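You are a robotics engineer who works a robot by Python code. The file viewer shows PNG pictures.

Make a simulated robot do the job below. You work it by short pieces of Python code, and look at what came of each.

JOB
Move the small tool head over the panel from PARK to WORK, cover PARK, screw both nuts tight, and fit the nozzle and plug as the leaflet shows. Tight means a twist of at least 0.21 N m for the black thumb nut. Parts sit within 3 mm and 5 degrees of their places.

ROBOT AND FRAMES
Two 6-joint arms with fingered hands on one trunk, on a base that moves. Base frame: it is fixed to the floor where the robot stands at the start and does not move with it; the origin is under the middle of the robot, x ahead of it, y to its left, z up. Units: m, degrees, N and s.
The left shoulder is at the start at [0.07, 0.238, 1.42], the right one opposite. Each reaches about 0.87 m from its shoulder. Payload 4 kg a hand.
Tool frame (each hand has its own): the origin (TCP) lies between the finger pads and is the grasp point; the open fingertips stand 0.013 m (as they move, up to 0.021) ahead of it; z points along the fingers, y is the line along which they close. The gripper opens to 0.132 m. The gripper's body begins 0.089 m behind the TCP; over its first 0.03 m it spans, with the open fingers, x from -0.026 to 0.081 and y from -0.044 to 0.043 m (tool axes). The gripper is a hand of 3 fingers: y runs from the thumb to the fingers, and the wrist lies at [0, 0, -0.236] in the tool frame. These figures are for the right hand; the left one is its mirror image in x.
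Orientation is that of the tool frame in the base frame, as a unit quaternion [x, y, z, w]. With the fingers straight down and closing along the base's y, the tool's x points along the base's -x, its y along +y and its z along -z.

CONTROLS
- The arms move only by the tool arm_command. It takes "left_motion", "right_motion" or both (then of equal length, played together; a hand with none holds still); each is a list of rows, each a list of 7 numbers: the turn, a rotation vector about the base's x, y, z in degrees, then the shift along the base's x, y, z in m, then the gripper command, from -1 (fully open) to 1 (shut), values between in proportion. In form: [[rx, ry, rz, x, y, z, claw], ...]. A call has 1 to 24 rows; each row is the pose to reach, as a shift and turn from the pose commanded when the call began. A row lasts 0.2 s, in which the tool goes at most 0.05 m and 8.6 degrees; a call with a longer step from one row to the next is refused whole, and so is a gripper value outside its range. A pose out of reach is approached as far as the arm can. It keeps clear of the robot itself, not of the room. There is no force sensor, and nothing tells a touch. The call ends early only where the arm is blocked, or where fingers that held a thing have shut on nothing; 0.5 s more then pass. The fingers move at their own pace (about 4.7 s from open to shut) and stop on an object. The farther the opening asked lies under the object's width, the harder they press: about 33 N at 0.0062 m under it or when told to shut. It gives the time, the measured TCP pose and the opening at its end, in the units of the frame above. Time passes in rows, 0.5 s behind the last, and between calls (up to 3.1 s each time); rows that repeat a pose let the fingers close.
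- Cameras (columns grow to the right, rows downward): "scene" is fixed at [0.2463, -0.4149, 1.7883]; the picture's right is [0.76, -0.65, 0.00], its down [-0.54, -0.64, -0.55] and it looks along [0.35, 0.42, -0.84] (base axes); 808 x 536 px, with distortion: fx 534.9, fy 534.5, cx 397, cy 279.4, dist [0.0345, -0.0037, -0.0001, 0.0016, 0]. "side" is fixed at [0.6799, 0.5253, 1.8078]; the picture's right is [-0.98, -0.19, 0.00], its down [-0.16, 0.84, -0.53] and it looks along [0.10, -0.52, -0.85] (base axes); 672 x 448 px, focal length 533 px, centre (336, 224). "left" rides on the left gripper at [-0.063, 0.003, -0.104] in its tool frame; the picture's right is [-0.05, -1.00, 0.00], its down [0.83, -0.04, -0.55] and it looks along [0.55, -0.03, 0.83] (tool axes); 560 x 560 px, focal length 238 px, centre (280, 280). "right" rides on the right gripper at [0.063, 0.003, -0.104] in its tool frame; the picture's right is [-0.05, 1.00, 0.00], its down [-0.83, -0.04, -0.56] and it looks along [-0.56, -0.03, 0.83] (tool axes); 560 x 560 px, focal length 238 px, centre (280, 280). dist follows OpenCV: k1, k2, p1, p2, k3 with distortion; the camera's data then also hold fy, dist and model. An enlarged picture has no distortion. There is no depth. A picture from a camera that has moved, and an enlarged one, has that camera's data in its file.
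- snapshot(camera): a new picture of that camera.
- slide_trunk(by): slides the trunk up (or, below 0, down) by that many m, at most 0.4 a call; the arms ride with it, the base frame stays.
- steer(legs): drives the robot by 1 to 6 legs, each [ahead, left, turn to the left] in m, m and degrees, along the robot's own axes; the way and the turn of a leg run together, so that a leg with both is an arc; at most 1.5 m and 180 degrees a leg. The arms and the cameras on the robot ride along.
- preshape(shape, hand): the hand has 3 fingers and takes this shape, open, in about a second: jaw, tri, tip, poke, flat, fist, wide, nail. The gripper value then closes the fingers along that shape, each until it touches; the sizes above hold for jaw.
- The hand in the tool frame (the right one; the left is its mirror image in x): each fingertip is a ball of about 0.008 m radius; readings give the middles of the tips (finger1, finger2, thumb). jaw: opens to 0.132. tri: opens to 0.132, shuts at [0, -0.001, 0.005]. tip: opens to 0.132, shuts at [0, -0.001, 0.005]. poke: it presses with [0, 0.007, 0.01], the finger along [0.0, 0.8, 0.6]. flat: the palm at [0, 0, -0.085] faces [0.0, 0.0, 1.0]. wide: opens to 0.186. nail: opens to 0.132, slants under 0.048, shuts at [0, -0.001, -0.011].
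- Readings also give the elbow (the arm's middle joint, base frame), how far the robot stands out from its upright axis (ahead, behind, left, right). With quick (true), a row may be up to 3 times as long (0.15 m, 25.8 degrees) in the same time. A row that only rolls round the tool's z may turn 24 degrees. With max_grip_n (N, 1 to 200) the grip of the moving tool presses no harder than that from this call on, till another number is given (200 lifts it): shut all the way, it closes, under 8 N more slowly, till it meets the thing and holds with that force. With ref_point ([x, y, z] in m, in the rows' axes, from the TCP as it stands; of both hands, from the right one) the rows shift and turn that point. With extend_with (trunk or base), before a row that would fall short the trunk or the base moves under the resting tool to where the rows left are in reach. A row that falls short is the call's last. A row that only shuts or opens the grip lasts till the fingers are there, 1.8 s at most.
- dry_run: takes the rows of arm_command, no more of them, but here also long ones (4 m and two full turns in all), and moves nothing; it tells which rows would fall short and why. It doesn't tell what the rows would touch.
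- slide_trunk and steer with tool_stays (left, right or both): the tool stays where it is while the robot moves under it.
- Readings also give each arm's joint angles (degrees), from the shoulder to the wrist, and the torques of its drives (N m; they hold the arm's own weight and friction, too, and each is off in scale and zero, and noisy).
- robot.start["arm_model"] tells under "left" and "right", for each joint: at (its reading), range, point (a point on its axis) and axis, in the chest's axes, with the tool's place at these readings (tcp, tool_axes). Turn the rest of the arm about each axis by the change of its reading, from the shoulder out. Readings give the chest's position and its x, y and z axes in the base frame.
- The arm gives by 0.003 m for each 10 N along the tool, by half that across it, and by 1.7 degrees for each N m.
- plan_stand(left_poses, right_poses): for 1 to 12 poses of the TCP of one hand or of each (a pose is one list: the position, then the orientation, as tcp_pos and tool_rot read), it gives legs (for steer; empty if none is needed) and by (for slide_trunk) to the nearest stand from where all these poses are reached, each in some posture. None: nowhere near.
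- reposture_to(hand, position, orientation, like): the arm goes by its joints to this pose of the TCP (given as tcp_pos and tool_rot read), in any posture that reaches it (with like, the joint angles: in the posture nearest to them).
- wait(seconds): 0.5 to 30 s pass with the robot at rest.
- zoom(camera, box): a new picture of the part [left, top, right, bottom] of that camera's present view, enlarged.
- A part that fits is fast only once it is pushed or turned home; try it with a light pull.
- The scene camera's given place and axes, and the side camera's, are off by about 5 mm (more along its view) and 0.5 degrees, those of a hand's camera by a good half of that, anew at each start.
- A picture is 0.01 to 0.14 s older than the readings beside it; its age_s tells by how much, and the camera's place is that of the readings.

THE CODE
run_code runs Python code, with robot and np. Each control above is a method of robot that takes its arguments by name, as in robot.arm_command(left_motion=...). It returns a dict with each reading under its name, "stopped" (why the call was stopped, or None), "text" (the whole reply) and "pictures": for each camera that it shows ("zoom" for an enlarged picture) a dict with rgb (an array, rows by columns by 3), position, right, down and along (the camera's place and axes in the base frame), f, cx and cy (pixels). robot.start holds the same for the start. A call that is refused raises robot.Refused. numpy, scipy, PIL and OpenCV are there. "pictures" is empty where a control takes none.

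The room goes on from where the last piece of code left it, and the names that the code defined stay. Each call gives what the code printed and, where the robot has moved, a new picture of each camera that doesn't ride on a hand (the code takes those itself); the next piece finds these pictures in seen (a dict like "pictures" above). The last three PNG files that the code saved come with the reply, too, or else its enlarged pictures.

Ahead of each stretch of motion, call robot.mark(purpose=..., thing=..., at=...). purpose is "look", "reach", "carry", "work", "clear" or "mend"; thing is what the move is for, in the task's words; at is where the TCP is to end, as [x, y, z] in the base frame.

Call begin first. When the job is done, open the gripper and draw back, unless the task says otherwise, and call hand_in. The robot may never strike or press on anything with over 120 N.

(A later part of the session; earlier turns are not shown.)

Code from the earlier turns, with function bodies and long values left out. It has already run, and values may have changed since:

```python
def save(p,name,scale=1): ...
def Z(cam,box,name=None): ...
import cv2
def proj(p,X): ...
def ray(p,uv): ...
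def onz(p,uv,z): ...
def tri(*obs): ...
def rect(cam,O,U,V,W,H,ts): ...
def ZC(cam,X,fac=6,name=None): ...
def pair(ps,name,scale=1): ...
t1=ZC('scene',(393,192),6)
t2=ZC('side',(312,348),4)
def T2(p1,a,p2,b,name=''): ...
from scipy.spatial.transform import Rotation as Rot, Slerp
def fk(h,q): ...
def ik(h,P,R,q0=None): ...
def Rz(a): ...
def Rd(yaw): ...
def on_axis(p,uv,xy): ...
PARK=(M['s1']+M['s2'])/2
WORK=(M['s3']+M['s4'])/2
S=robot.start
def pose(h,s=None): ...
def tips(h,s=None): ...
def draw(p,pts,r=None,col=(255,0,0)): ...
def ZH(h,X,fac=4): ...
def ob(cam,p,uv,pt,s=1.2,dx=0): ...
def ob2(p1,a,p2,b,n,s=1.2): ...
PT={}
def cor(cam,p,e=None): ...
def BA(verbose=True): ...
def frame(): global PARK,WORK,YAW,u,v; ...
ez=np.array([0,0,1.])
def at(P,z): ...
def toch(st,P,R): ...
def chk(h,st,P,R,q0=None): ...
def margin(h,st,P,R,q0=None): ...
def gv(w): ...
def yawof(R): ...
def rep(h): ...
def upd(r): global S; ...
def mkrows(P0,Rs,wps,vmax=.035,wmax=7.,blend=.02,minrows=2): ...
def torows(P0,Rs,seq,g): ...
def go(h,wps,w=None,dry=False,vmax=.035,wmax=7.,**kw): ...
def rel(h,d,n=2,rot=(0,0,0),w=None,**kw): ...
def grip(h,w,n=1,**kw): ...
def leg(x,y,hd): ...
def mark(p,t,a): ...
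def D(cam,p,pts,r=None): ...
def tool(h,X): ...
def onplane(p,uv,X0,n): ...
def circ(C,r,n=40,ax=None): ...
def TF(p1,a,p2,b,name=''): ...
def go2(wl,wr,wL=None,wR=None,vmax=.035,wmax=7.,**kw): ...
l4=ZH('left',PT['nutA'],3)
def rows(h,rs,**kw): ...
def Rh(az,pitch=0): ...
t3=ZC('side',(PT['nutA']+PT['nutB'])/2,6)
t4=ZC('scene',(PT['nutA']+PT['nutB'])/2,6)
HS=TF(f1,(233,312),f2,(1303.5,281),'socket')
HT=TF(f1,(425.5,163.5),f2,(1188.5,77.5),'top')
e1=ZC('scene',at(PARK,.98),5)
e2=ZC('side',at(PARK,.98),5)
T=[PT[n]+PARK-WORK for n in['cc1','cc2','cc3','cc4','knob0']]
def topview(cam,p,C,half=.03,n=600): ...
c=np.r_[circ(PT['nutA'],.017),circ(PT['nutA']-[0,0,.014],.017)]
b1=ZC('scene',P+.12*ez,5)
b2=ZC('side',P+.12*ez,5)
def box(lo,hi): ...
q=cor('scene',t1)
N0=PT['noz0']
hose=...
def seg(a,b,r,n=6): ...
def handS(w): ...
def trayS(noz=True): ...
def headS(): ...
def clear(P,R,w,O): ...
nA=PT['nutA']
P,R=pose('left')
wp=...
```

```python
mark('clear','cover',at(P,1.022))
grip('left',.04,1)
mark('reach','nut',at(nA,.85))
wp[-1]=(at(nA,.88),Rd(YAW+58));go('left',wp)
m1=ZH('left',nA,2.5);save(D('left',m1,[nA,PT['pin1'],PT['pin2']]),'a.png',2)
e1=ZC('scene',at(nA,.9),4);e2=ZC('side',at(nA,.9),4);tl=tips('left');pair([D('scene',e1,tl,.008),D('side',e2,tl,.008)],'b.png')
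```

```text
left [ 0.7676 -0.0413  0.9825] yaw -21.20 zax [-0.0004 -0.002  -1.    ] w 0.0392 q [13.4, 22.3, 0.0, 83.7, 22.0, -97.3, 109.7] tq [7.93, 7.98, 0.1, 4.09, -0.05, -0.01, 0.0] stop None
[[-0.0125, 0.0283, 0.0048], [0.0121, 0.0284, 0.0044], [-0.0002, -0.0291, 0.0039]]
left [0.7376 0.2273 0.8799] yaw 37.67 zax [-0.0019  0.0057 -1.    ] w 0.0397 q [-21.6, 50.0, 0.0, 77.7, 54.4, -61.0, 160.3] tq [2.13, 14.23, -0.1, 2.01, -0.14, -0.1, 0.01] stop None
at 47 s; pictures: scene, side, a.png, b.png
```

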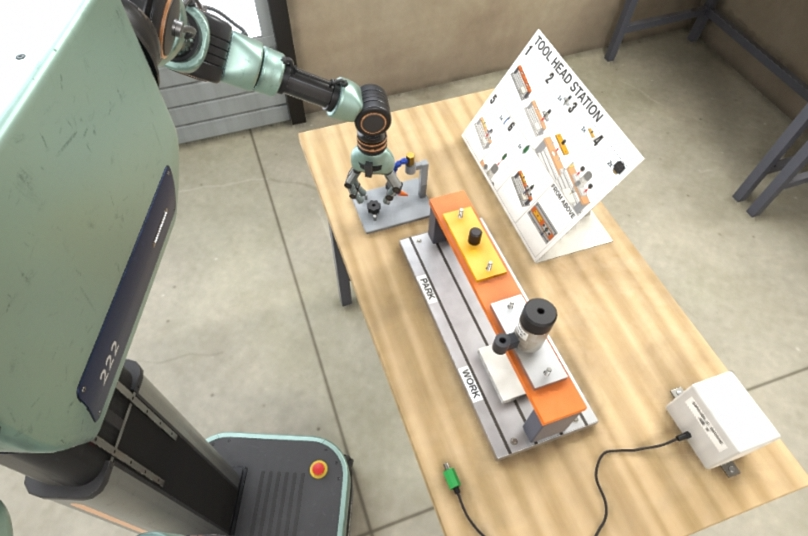

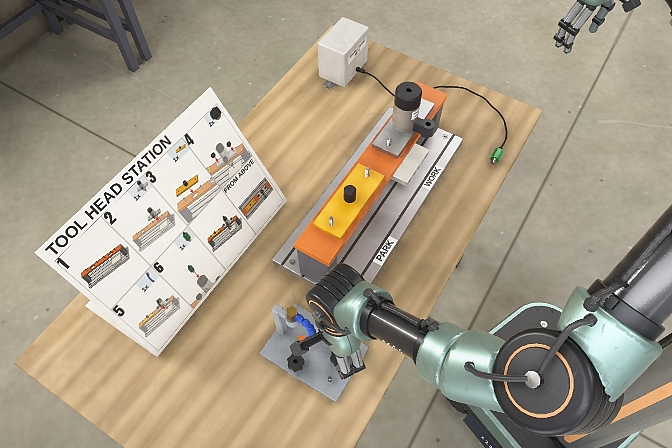

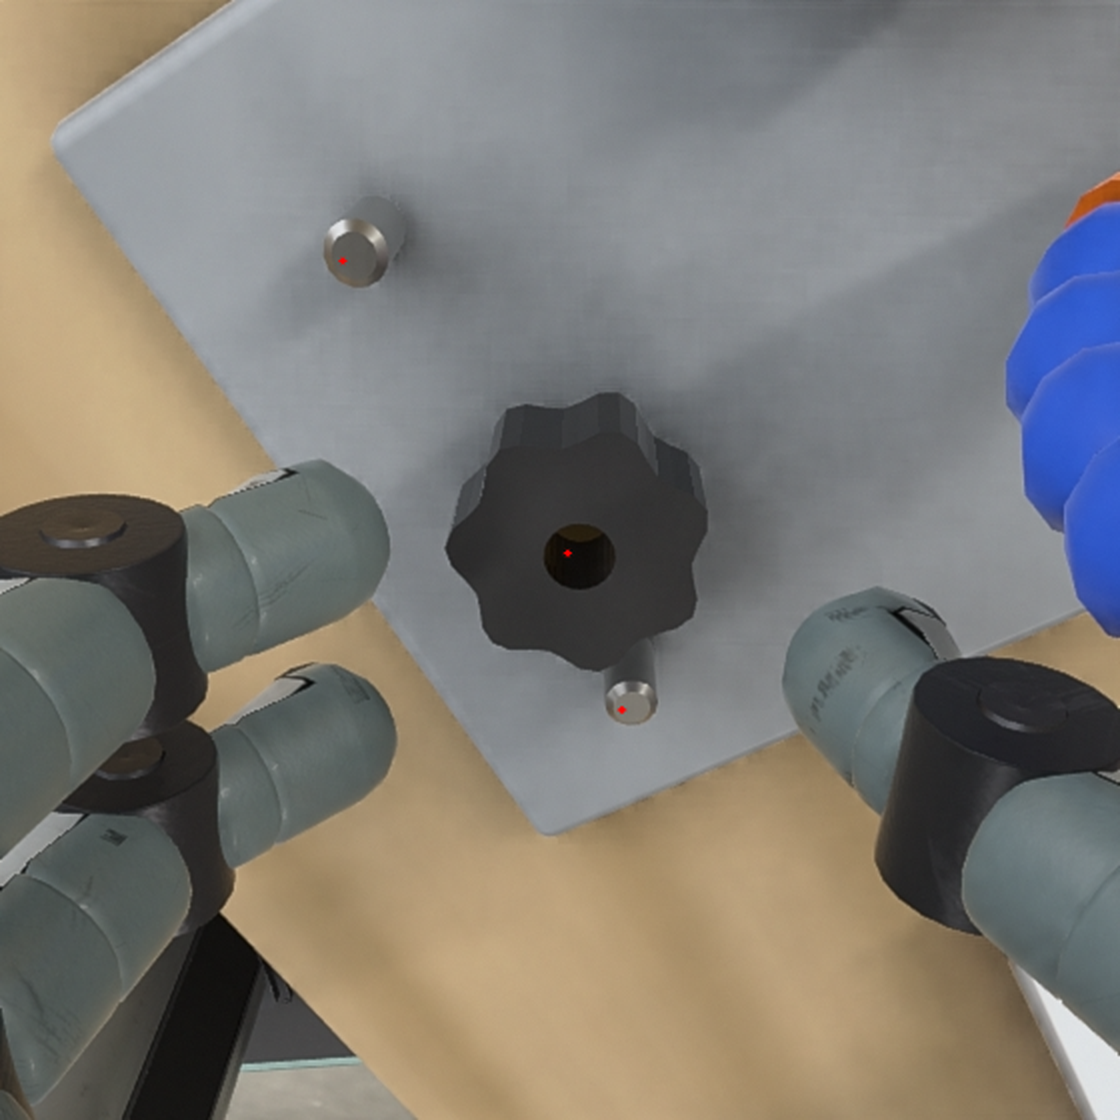

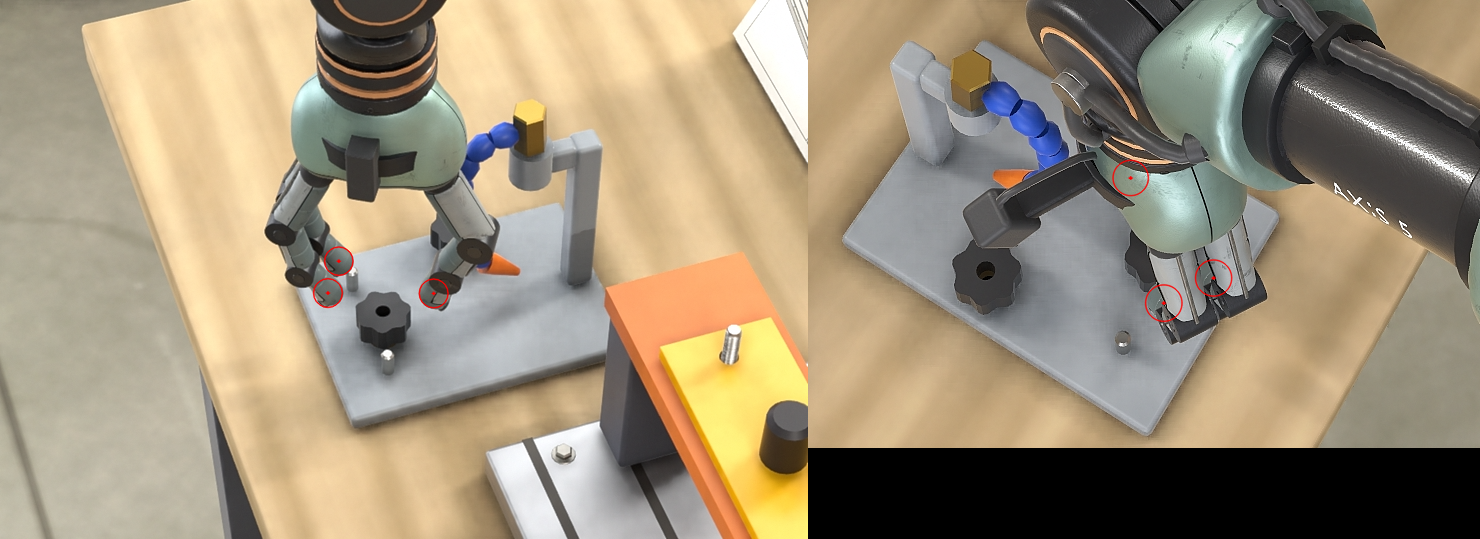

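```python
CS={'left':[],'right':[]}
def sample(h,p):
    P,R=pose(h);CS[h].append(((p['position']-P)@R,R.T@np.stack([p['right'],p['down'],p['along']],1)))
B0=np.array([[-.051,-.9986,0],[.8312,-.0425,-.5545],[.5537,-.0283,.8322]]).T
CS['left']+=[(np.array([-.063,.003,-.104]),B0)]*4+[(np.array([-.0624,.002,-.1042]),B0)]
def tp(h,p):
    q=dict(p);q['position']=np.mean([c[0] for c in CS[h]],0);B=Rot.from_matrix(np.array([c[1] for c in CS[h]])).mean().as_matrix()
    q['right'],q['down'],q['along']=B.T;return cor(h,q)
sample('left',m1);print(CS['left'][-1])
P,R=pose('left');nt=onz(tp('left',m1),(579.5/2,556/2),P[2]-nA[2]);print(nt,tool('left',nA))
d=R@(nt-[0,.0003,0]);d[2]=.8495-P[2];print(d)
go('left',[(P+d*[1,1,.4],None,.012),(P+d,None,.012)],w=.038)
grip('left',0,1,max_grip_n=20)
m2=ZH('left',(280,262),3);sample('left',m2);save(m2,'a.png',2)
e1=ZC('scene',at(nA,.86),6);save(e1,'b.png',1.5)
```

```text
(array([-0.0638,  0.0014, -0.1052]), array([[-0.052 ,  0.8301,  0.5552],
       [-0.9987, -0.0421, -0.0306],
       [-0.0021, -0.5561,  0.8312]]))
[-0.0003  0.0002  0.0276] [-0.0008  0.0004  0.0276]
[ 0.0002  0.0003 -0.0304]
left [0.7387 0.2267 0.8501] yaw 37.67 zax [-0.0032  0.0031 -1.    ] w 0.0381 q [-16.5, 44.6, 0.0, 70.0, 50.8, -60.0, 154.9] tq [2.24, 14.9, 0.01, 2.34, -0.14, -0.02, 0.02] stop None
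left [0.739  0.2268 0.8503] yaw 37.67 zax [-0.0019  0.0057 -1.    ] w 0.0235 q [-16.6, 44.6, 0.0, 70.0, 50.8, -60.0, 155.0] tq [2.13, 14.52, -0.07, 2.29, -0.01, -0.02, 0.0] stop None
[[-0.0128, 0.0194, 0.0048], [0.0119, 0.0194, 0.0052], [0.0, -0.0197, 0.0042]]
at 50 s; pictures: scene, side, a.png, b.png
```

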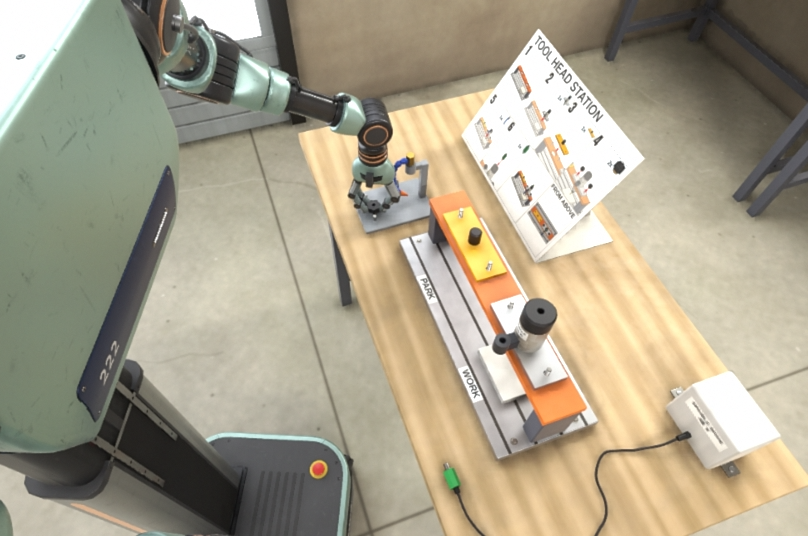

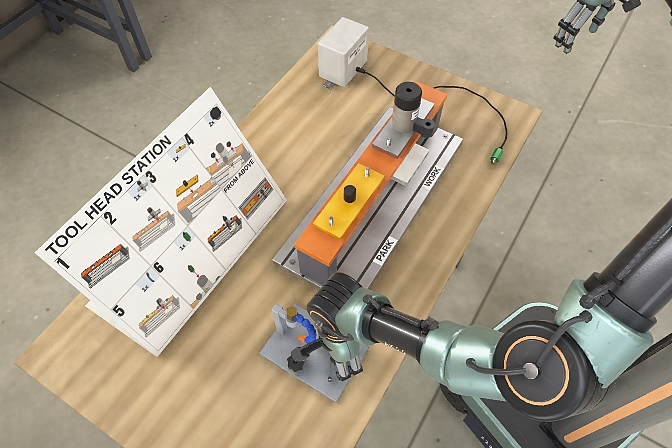

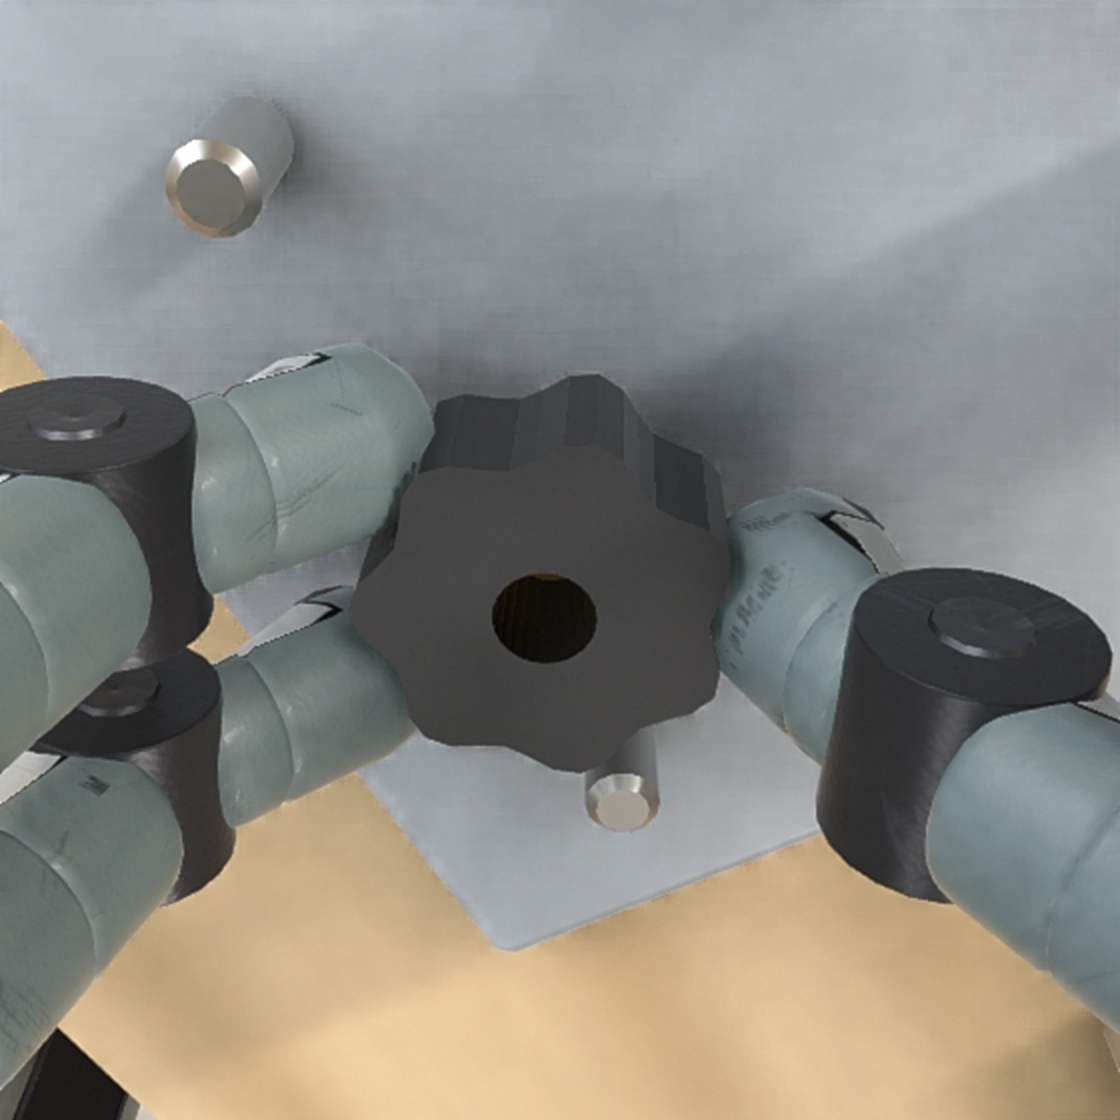

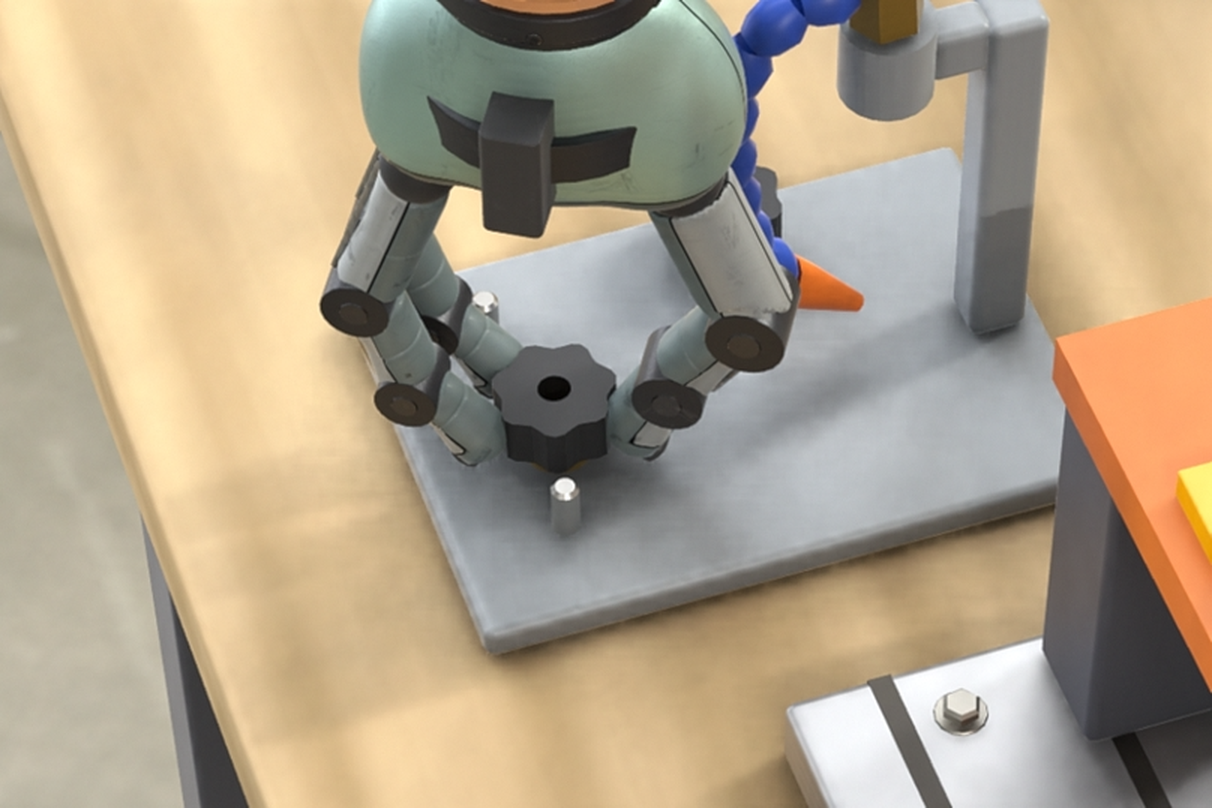

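```python
P,R=pose('left');print(onz(tp('left',m2),(544.5/2,618/2),-.0027))
s3=PT['s3'];s4=PT['s4']
wp=[(at(P,.885),None,.015),(at(nA-.02*u-.02*v,.95),Rd(YAW+50)),(at(PARK+.12*v-.09*u,1.015),Rd(YAW+15)),(at(s3+.06*v-.01*u,1.028),Rd(YAW-39)),(at(s3,1.024),None,.025),(at(s3,1.012),None,.015)]
print([min(clear(p,r,.024,trayS())[0],clear(p,r,.024,headS())[0]) for p,r in mkrows(P,R,wp)]);go('left',wp,dry=True)
mark('carry','nut',at(s3,1.0));go('left',wp)
m3=ZH('left',(280,262),3);sample('left',m3);save(m3,'a.png',2)
e1=ZC('scene',at(s3,1.0),6);e2=ZC('side',at(s3,1.0),6);T=[s3,at(s3,1.0147)];pair([D('scene',e1,T),D('side',e2,T)],'b.png')
```

```text
[ 0.0006  0.0013 -0.0027]
[np.float64(9.1), np.float64(13.2), np.float64(16.2), np.float64(28.6), np.float64(46.8), np.float64(56.2), np.float64(56.9), np.float64(66.7), np.float64(81.5), np.float64(100.6), np.float64(118.2), np.float64(140.6), np.float64(166.3), np.float64(160.5), np.float64(134.7), np.float64(109.7), np.float64(85.4), np.float64(61.9), np.float64(38.8), np.float64(17.7), np.float64(6.4), np.float64(4.9)]
22 every row is in reach
left fingertips at the last pose, as now bent (base frame): [[0.735, -0.187, 1.007], [0.723, -0.166, 1.007], [0.696, -0.196, 1.008]]
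left [ 0.7135 -0.1865  1.0136] yaw -59.59 zax [-0.0047 -0.0042 -1.    ] w 0.023 q [24.1, 0.7, 0.0, 78.9, 1.1, -103.0, 73.5] tq [9.89, 1.16, 0.13, 4.48, 0.14, -0.04, -0.06] stop None
at 55 s; pictures: scene, side, a.png, b.png
```

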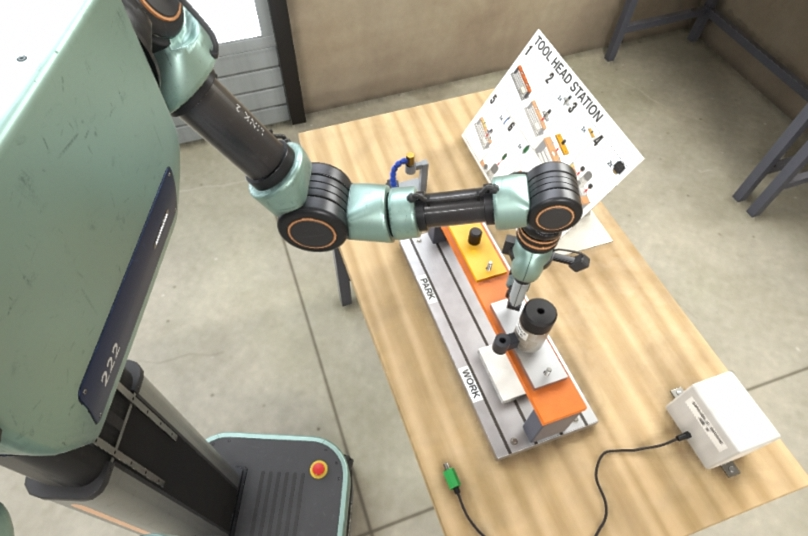

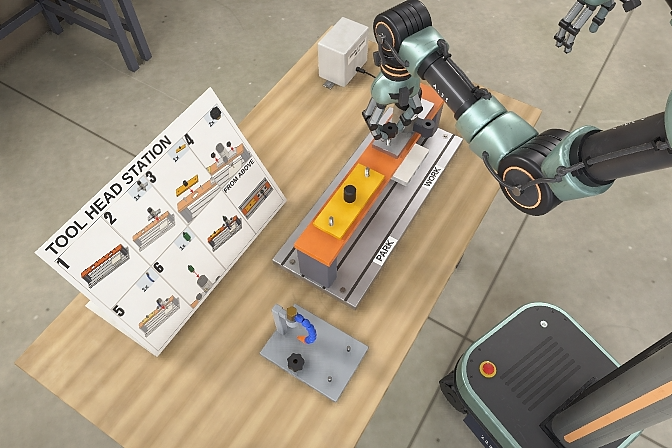

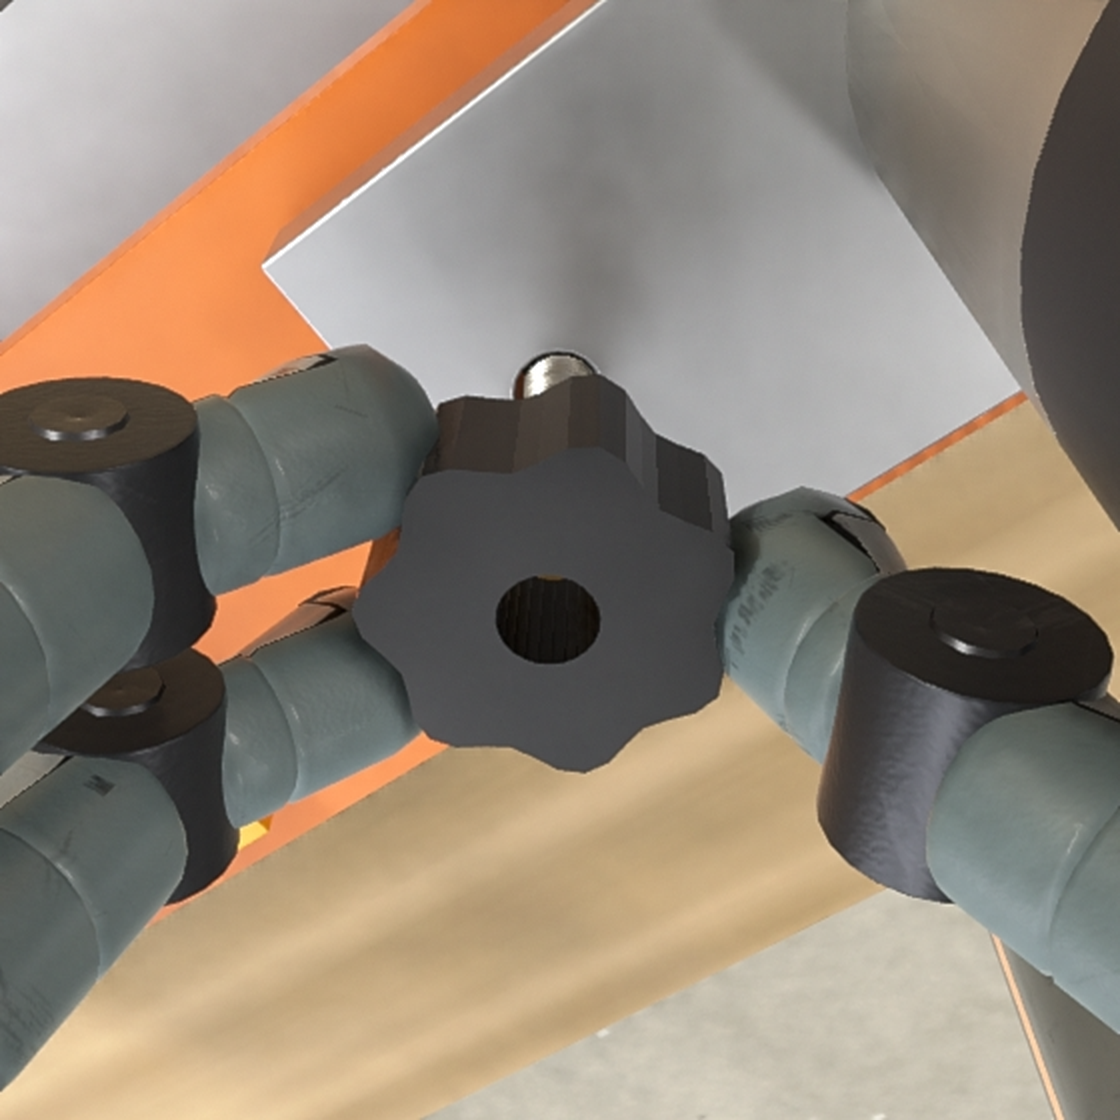

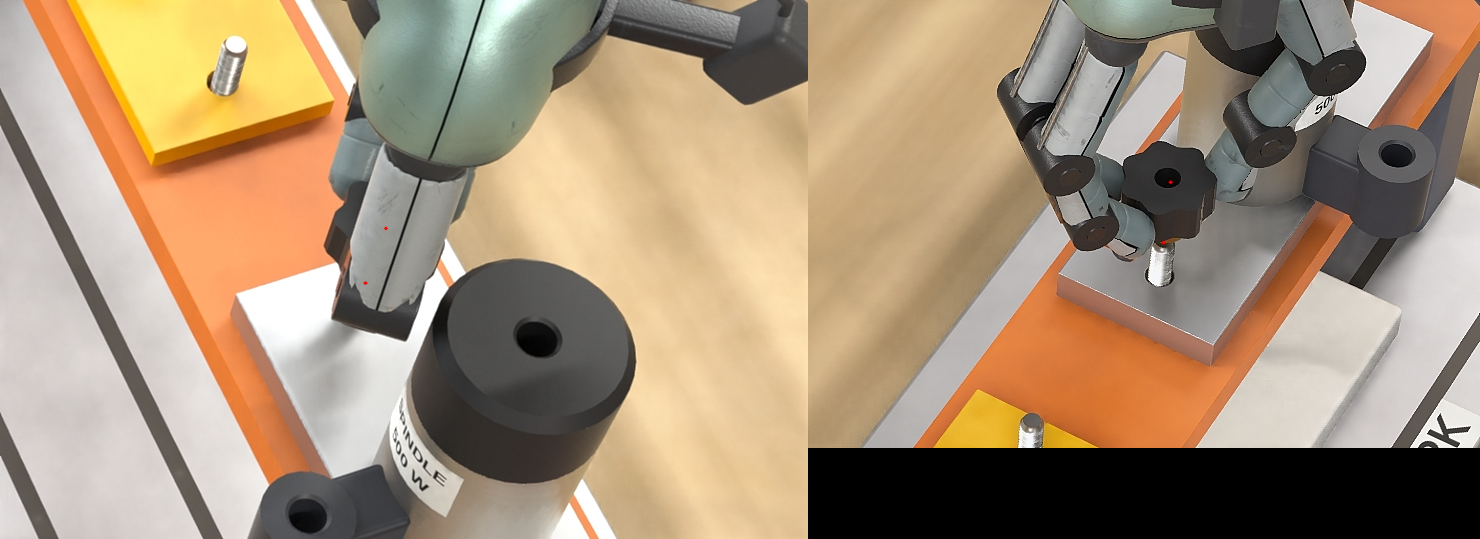

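```python
P,R=pose('left')
X=tri((cor('side',e2),(1167-808,178)),(cor('left',m3),(548.5/2,619.5/2)));print(X,s3-X[0])
for z in(1.0145,1.0155,1.0165): print(z,s3-onz(cor('side',e2),(1167-808,178),z))
q=tp('left',m3);nt=onz(q,(548.5/2,619.5/2),-.0027)
for dz in(.0438,.0448,.0458):
    sb=onz(q,(557/2,396/2),dz);print(nt,sb,R@(sb-nt),np.linalg.norm(onz(q,(557/2,351/2),dz)-sb),np.linalg.norm(onz(q,(513/2,396/2),dz)-sb))
def fkw(h):
    p,r,_=fk(h,S[h+'_joint angles']);A=np.array(S['chest axes']).T;return np.array(S['chest position'])+A@p,A@r
print(fkw('left'))
```

```text
(array([ 0.7144, -0.1868,  1.0162]), [0.0001, 0.0001]) [-0.001   0.0001 -0.0313]
1.0145 [-0.0012  0.0016 -0.0296]
1.0155 [-0.0012  0.0007 -0.0306]
1.0165 [-0.0011 -0.0002 -0.0316]
[ 0.0006  0.0009 -0.0027] [0.0008 0.0004 0.0438] [-0.0008 -0.0003 -0.0465] 0.005151561351341014 0.004803984991264788
[ 0.0006  0.0009 -0.0027] [0.0012 0.0003 0.0448] [-0.001   0.0001 -0.0475] 0.005186802420181146 0.004836848341662438
[ 0.0006  0.0009 -0.0027] [0.0017 0.0003 0.0458] [-0.0013  0.0005 -0.0485] 0.0052220434890212905 0.004869711692060086
(array([ 0.7119, -0.1835,  1.0147]), array([[-0.5051,  0.863 , -0.005 ],
       [ 0.8631,  0.5051, -0.0053],
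       [-0.002 , -0.0071, -1.    ]]))
at 55 s; pictures: none, as the robot has not moved
```

```python
rows('left',[[0,0,0,-.001,0,-z] for z in [.003,.006,.008,.010,.0115]])
def looknut(s,name='b.png'):
    global e1,e2,mm
    e1=ZC('scene',at(s,1.0),6);e2=ZC('side',at(s,1.0),6);mm=ZH('left',(280,262),3);sample('left',mm)
    pair([e1,e2,mm],name)
looknut(s3)
```

```text
left [ 0.7129 -0.1861  1.0007] yaw -59.59 zax [-0.0047 -0.0042 -1.    ] w 0.023 q [23.8, 0.6, 0.0, 77.1, 0.9, -100.9, 73.5] tq [9.67, 0.8, -0.03, 4.45, 0.01, 0.07, -0.04] stop None
at 57 s; pictures: scene, side
```

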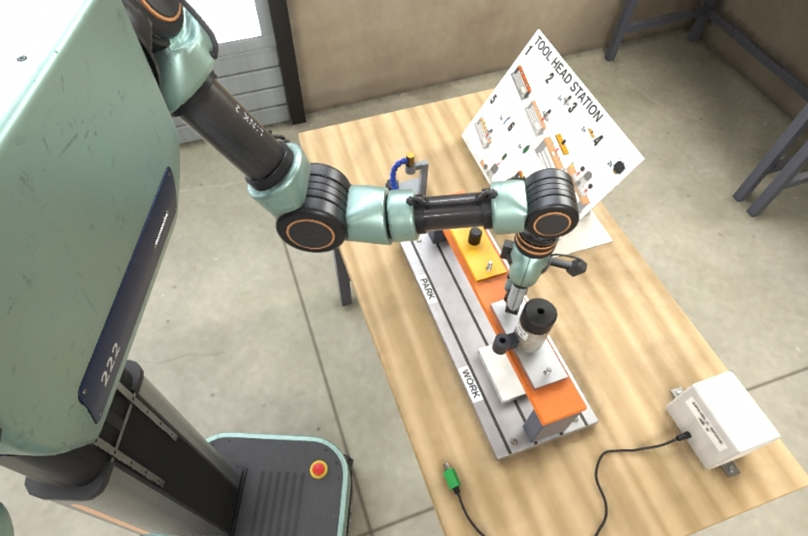

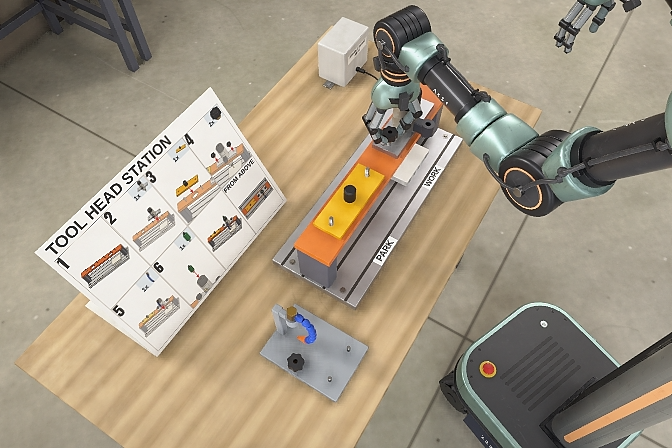

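```python
def looknut(s,name='b.png'):
    global e1,e2,mm
    e1=ZC('scene',at(s,1.0),6);e2=ZC('side',at(s,1.0),6);mm=ZH('left',(280,262),3);sample('left',mm)
    pair([e1,e2],name);save(mm,'c.png',2)
for i in range(4):
    rel('left',(0,0,-.003),2)
    if S['left_joint torques'][0]<8.6: break
looknut(s3)
```

```text
left [ 0.7117 -0.1853  0.9977] yaw -59.59 zax [-0.0047 -0.0042 -1.    ] w 0.023 q [23.7, 0.6, 0.0, 76.7, 0.9, -100.4, 73.4] tq [10.22, 0.58, -0.1, 4.39, 0.02, 0.02, -0.05] stop None
left [ 0.7123 -0.1866  0.9946] yaw -59.59 zax [-0.0047 -0.0042 -1.    ] w 0.023 q [23.6, 0.6, 0.0, 76.4, 0.9, -99.9, 73.4] tq [9.88, 0.52, 0.05, 4.72, 0.06, -0.05, -0.03] stop None
left [ 0.7122 -0.187   0.9913] yaw -59.75 zax [-0.0055 -0.0015 -1.    ] w 0.0229 q [23.5, 0.5, 0.0, 75.9, 0.8, -99.3, 73.4] tq [9.14, -0.03, 0.03, 4.23, -0.11, -0.3, -0.03] stop None
left [ 0.7123 -0.187   0.991 ] yaw -59.75 zax [-0.0037 -0.0025 -1.    ] w 0.0229 q [23.7, 0.5, 0.0, 75.5, 0.8, -99.1, 73.4] tq [8.95, 0.47, -0.13, 3.39, 0.14, -0.15, -0.02] stop None
at 60 s; pictures: scene, side, b.png, c.png
```

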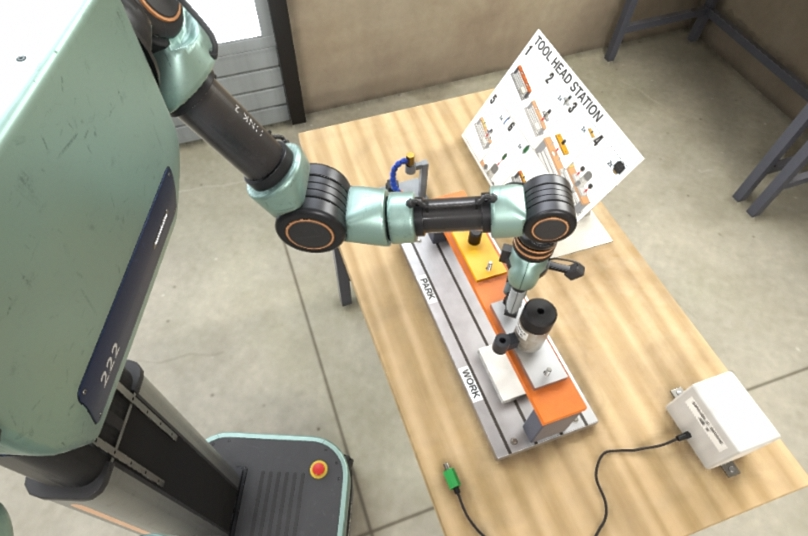

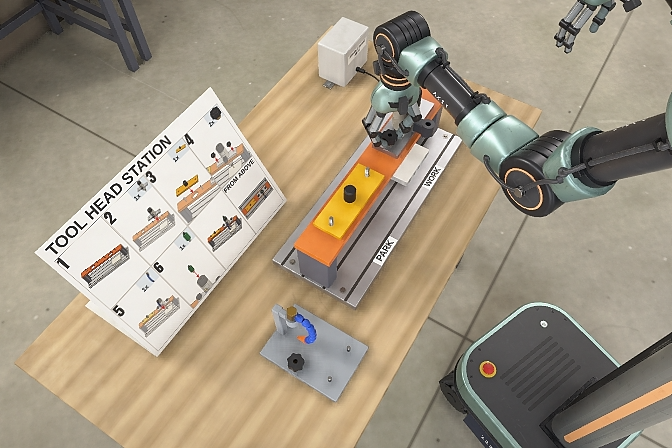

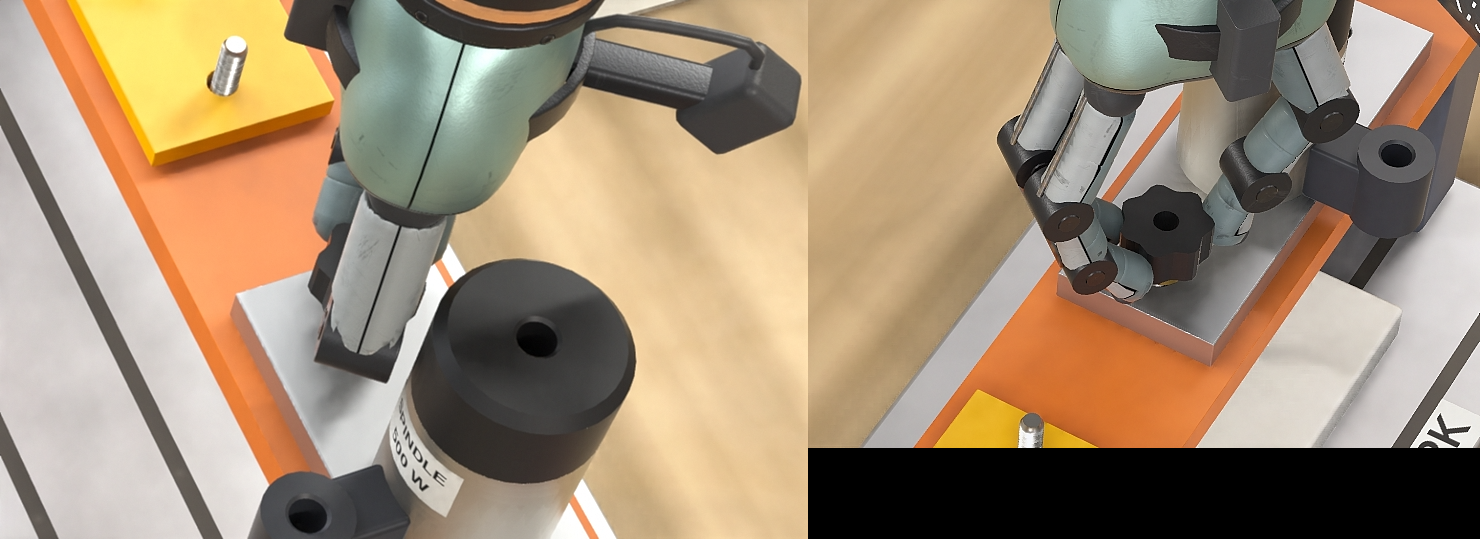

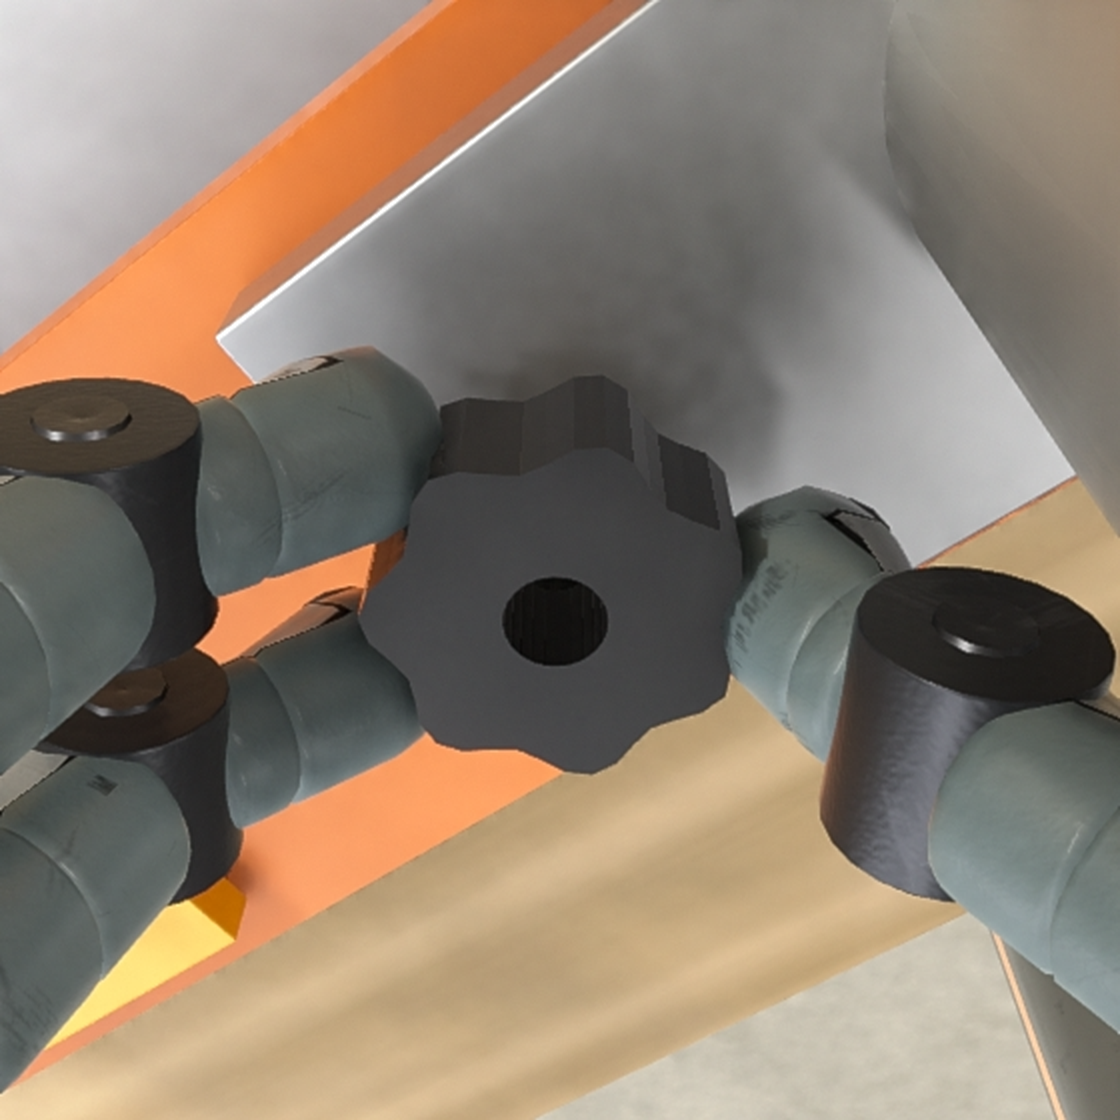

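```python
print('nut top',on_axis(cor('side',e2),(1165-808,221.5),s3))
mark('work','nut',at(s3,.99))
P,R=pose('left');off=R@[.0005,.0004,0]
def stroke(a,dz=0,n=5,dxy=(0,0),g=None):
    f=np.array([.14,.37,.62,.86,1]) if n==5 else np.arange(1,n+1)/n
    rows('left',[[0,0,a*t,dxy[0]*t,dxy[1]*t,dz*t]+([] if g is None else [g]) for t in f])
sh=off-Rz(-90)@off;print(sh)
try: stroke(-90,-.0005,8,sh[:2])
except robot.Refused as ex: print(ex)
looknut(s3)
```

```text
nut top [ 0.7135 -0.1867  0.9952]
[-0.0005  0.0007  0.    ]
left [ 0.7131 -0.1849  0.9902] yaw -149.51 zax [-0.0005  0.0019 -1.    ] w 0.023 q [23.6, 0.5, 0.0, 75.6, 0.5, -99.1, -16.4] tq [8.24, -1.55, 0.04, 3.22, 0.45, -0.35, -0.01] stop None
at 62 s; pictures: scene, side, b.png, c.png
```

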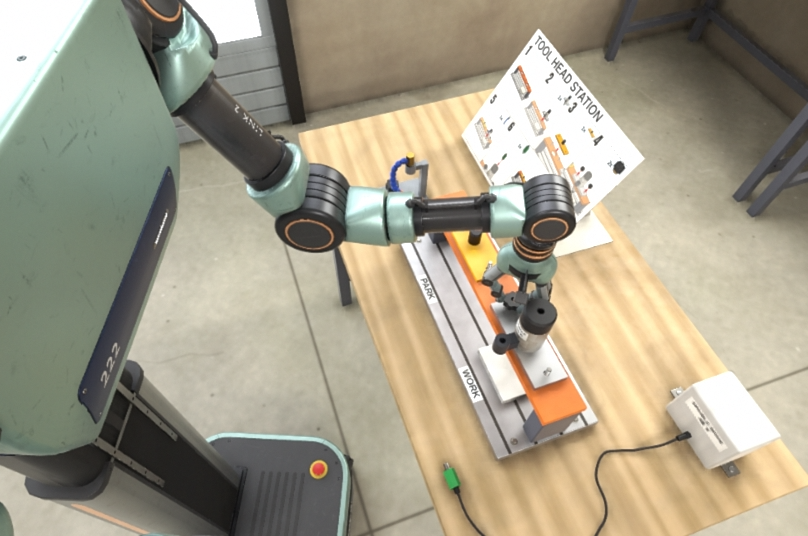

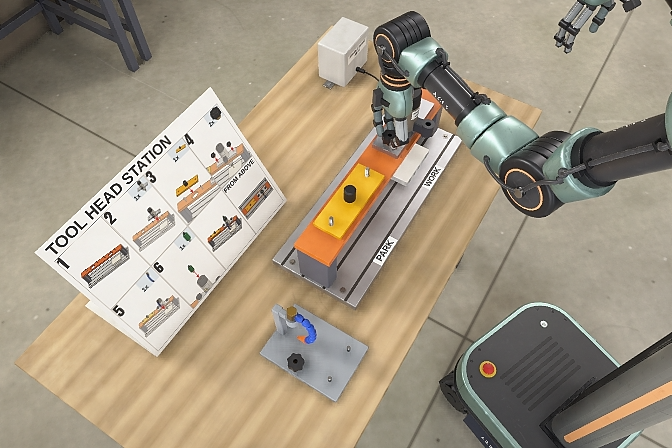

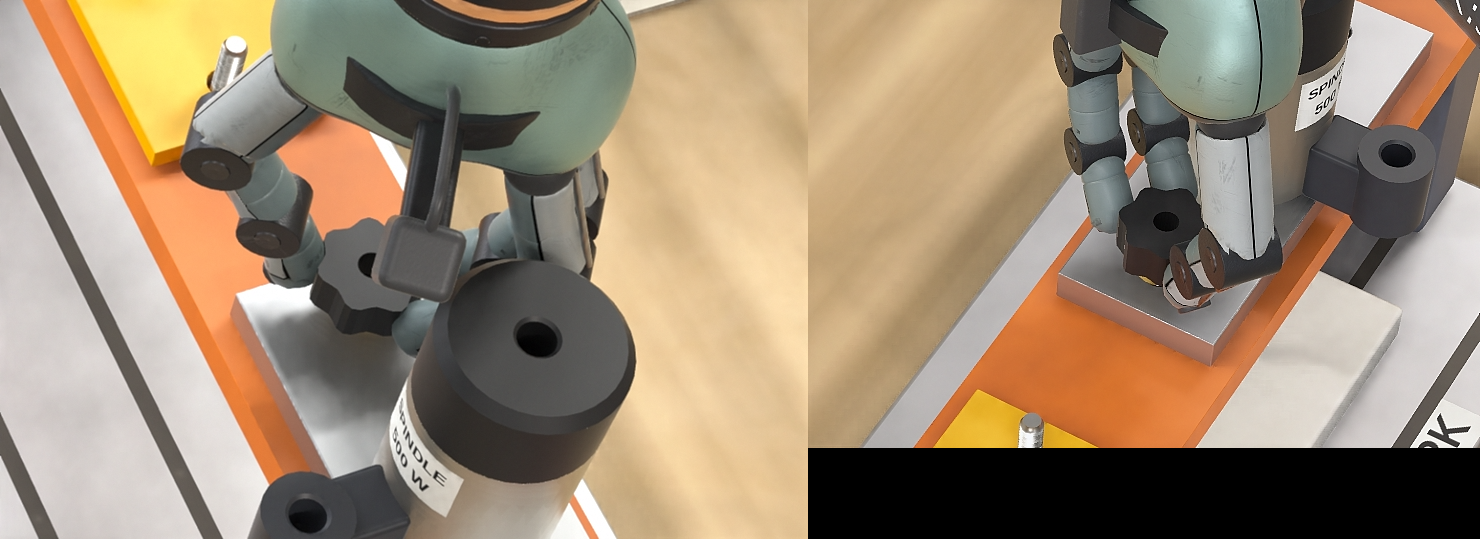

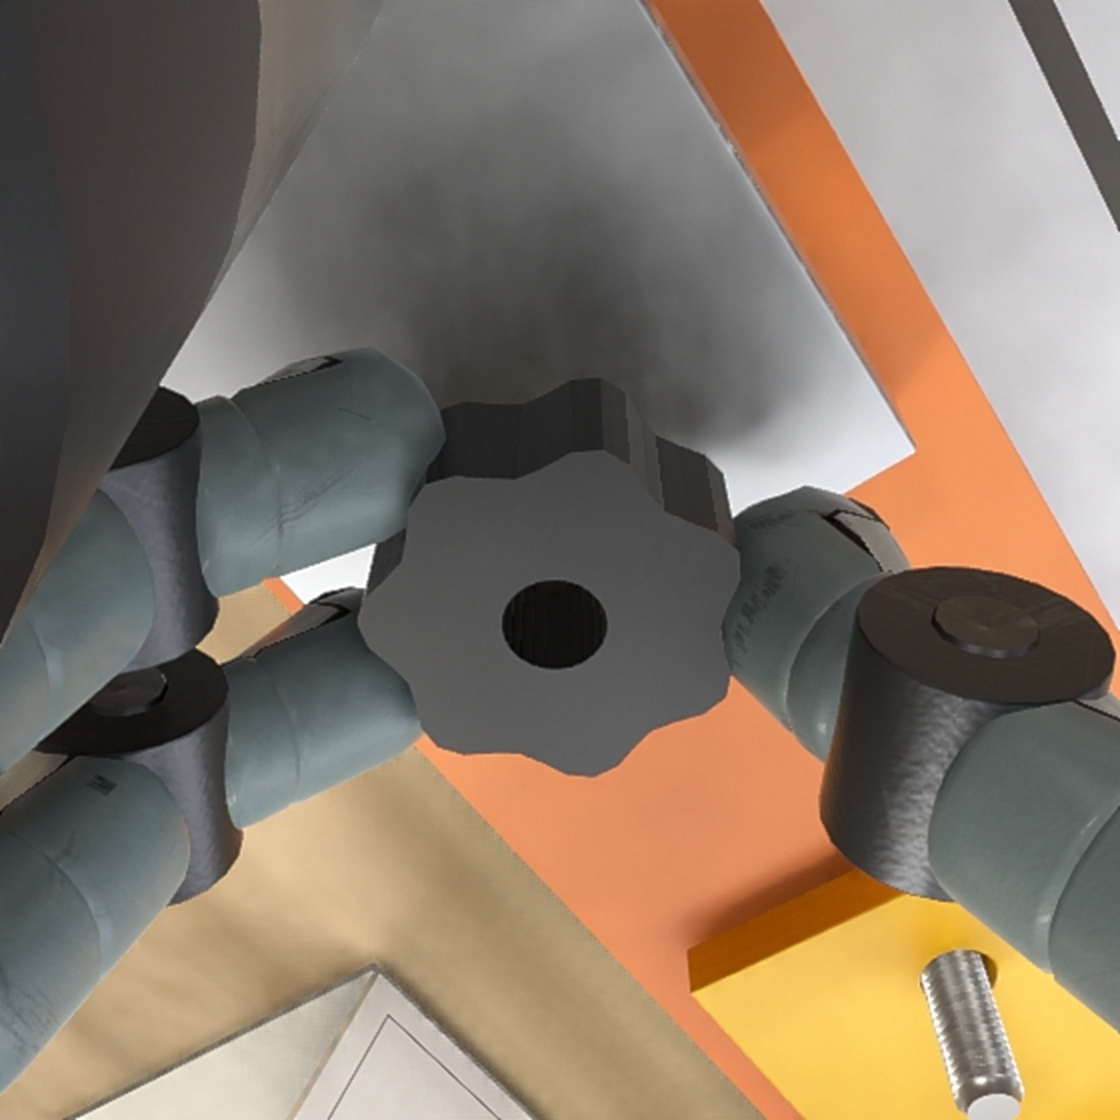

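```python
def holec(cam,p,X,r=.0043,sr=14):
    q=cor(cam,p);g=cv2.GaussianBlur(p['rgb'].astype('float32').mean(2),(0,0),1.0)
    a=proj(q,circ(X,r*.82));b=proj(q,circ(X,r*1.2));c=proj(q,X);ds=np.arange(-sr,sr+.01,.25)
    dx,dy=[t.ravel()[:,None] for t in np.meshgrid(ds,ds)]
    f=lambda w:cv2.remap(g,(w[None,:,0]+dx).astype('float32'),(w[None,:,1]+dy).astype('float32'),cv2.INTER_LINEAR)
    sc=np.clip(f(b)-f(a),-10,22).mean(1);i=sc.argmax();return c+[dx[i,0],dy[i,0]],sc[i]
def nutz(s,z0=.993,cams=('side',)):
    for cam in cams:
        p=ZC(cam,at(s,1.0),6);uv,sc=holec(cam,p,at(s,z0));print('  nut',cam,uv,round(float(sc),1),on_axis(cor(cam,p),uv,s))
nutz(s3)
grip('left',.037,1)
stroke(90,.0008,5,-sh[:2])
nutz(s3);looknut(s3)
```

```text
nut side [356.6191 220.617 ] 22.0 [ 0.7136 -0.1867  0.9956]
left [ 0.7127 -0.1854  0.9884] yaw -149.51 zax [-0.003   0.0033 -1.    ] w 0.0359 q [23.6, 0.5, 0.0, 75.1, 0.6, -98.9, -16.5] tq [10.06, 1.06, -0.04, 4.35, 0.04, -0.01, -0.02] stop None
[[-0.0118, 0.0254, 0.0057], [0.0124, 0.0258, 0.0053], [0.0004, -0.0268, 0.0035]]
left [ 0.7127 -0.1861  0.9896] yaw -59.59 zax [-0.0092 -0.004  -1.    ] w 0.0364 q [23.6, 0.7, 0.0, 75.3, 1.2, -98.9, 73.6] tq [10.26, 1.2, -0.1, 4.31, 0.08, 0.04, -0.02] stop None
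  nut side [357.3691 219.867 ] 22.0 [ 0.7134 -0.1867  0.996 ]
at 64 s; pictures: scene, side, b.png, c.png
```

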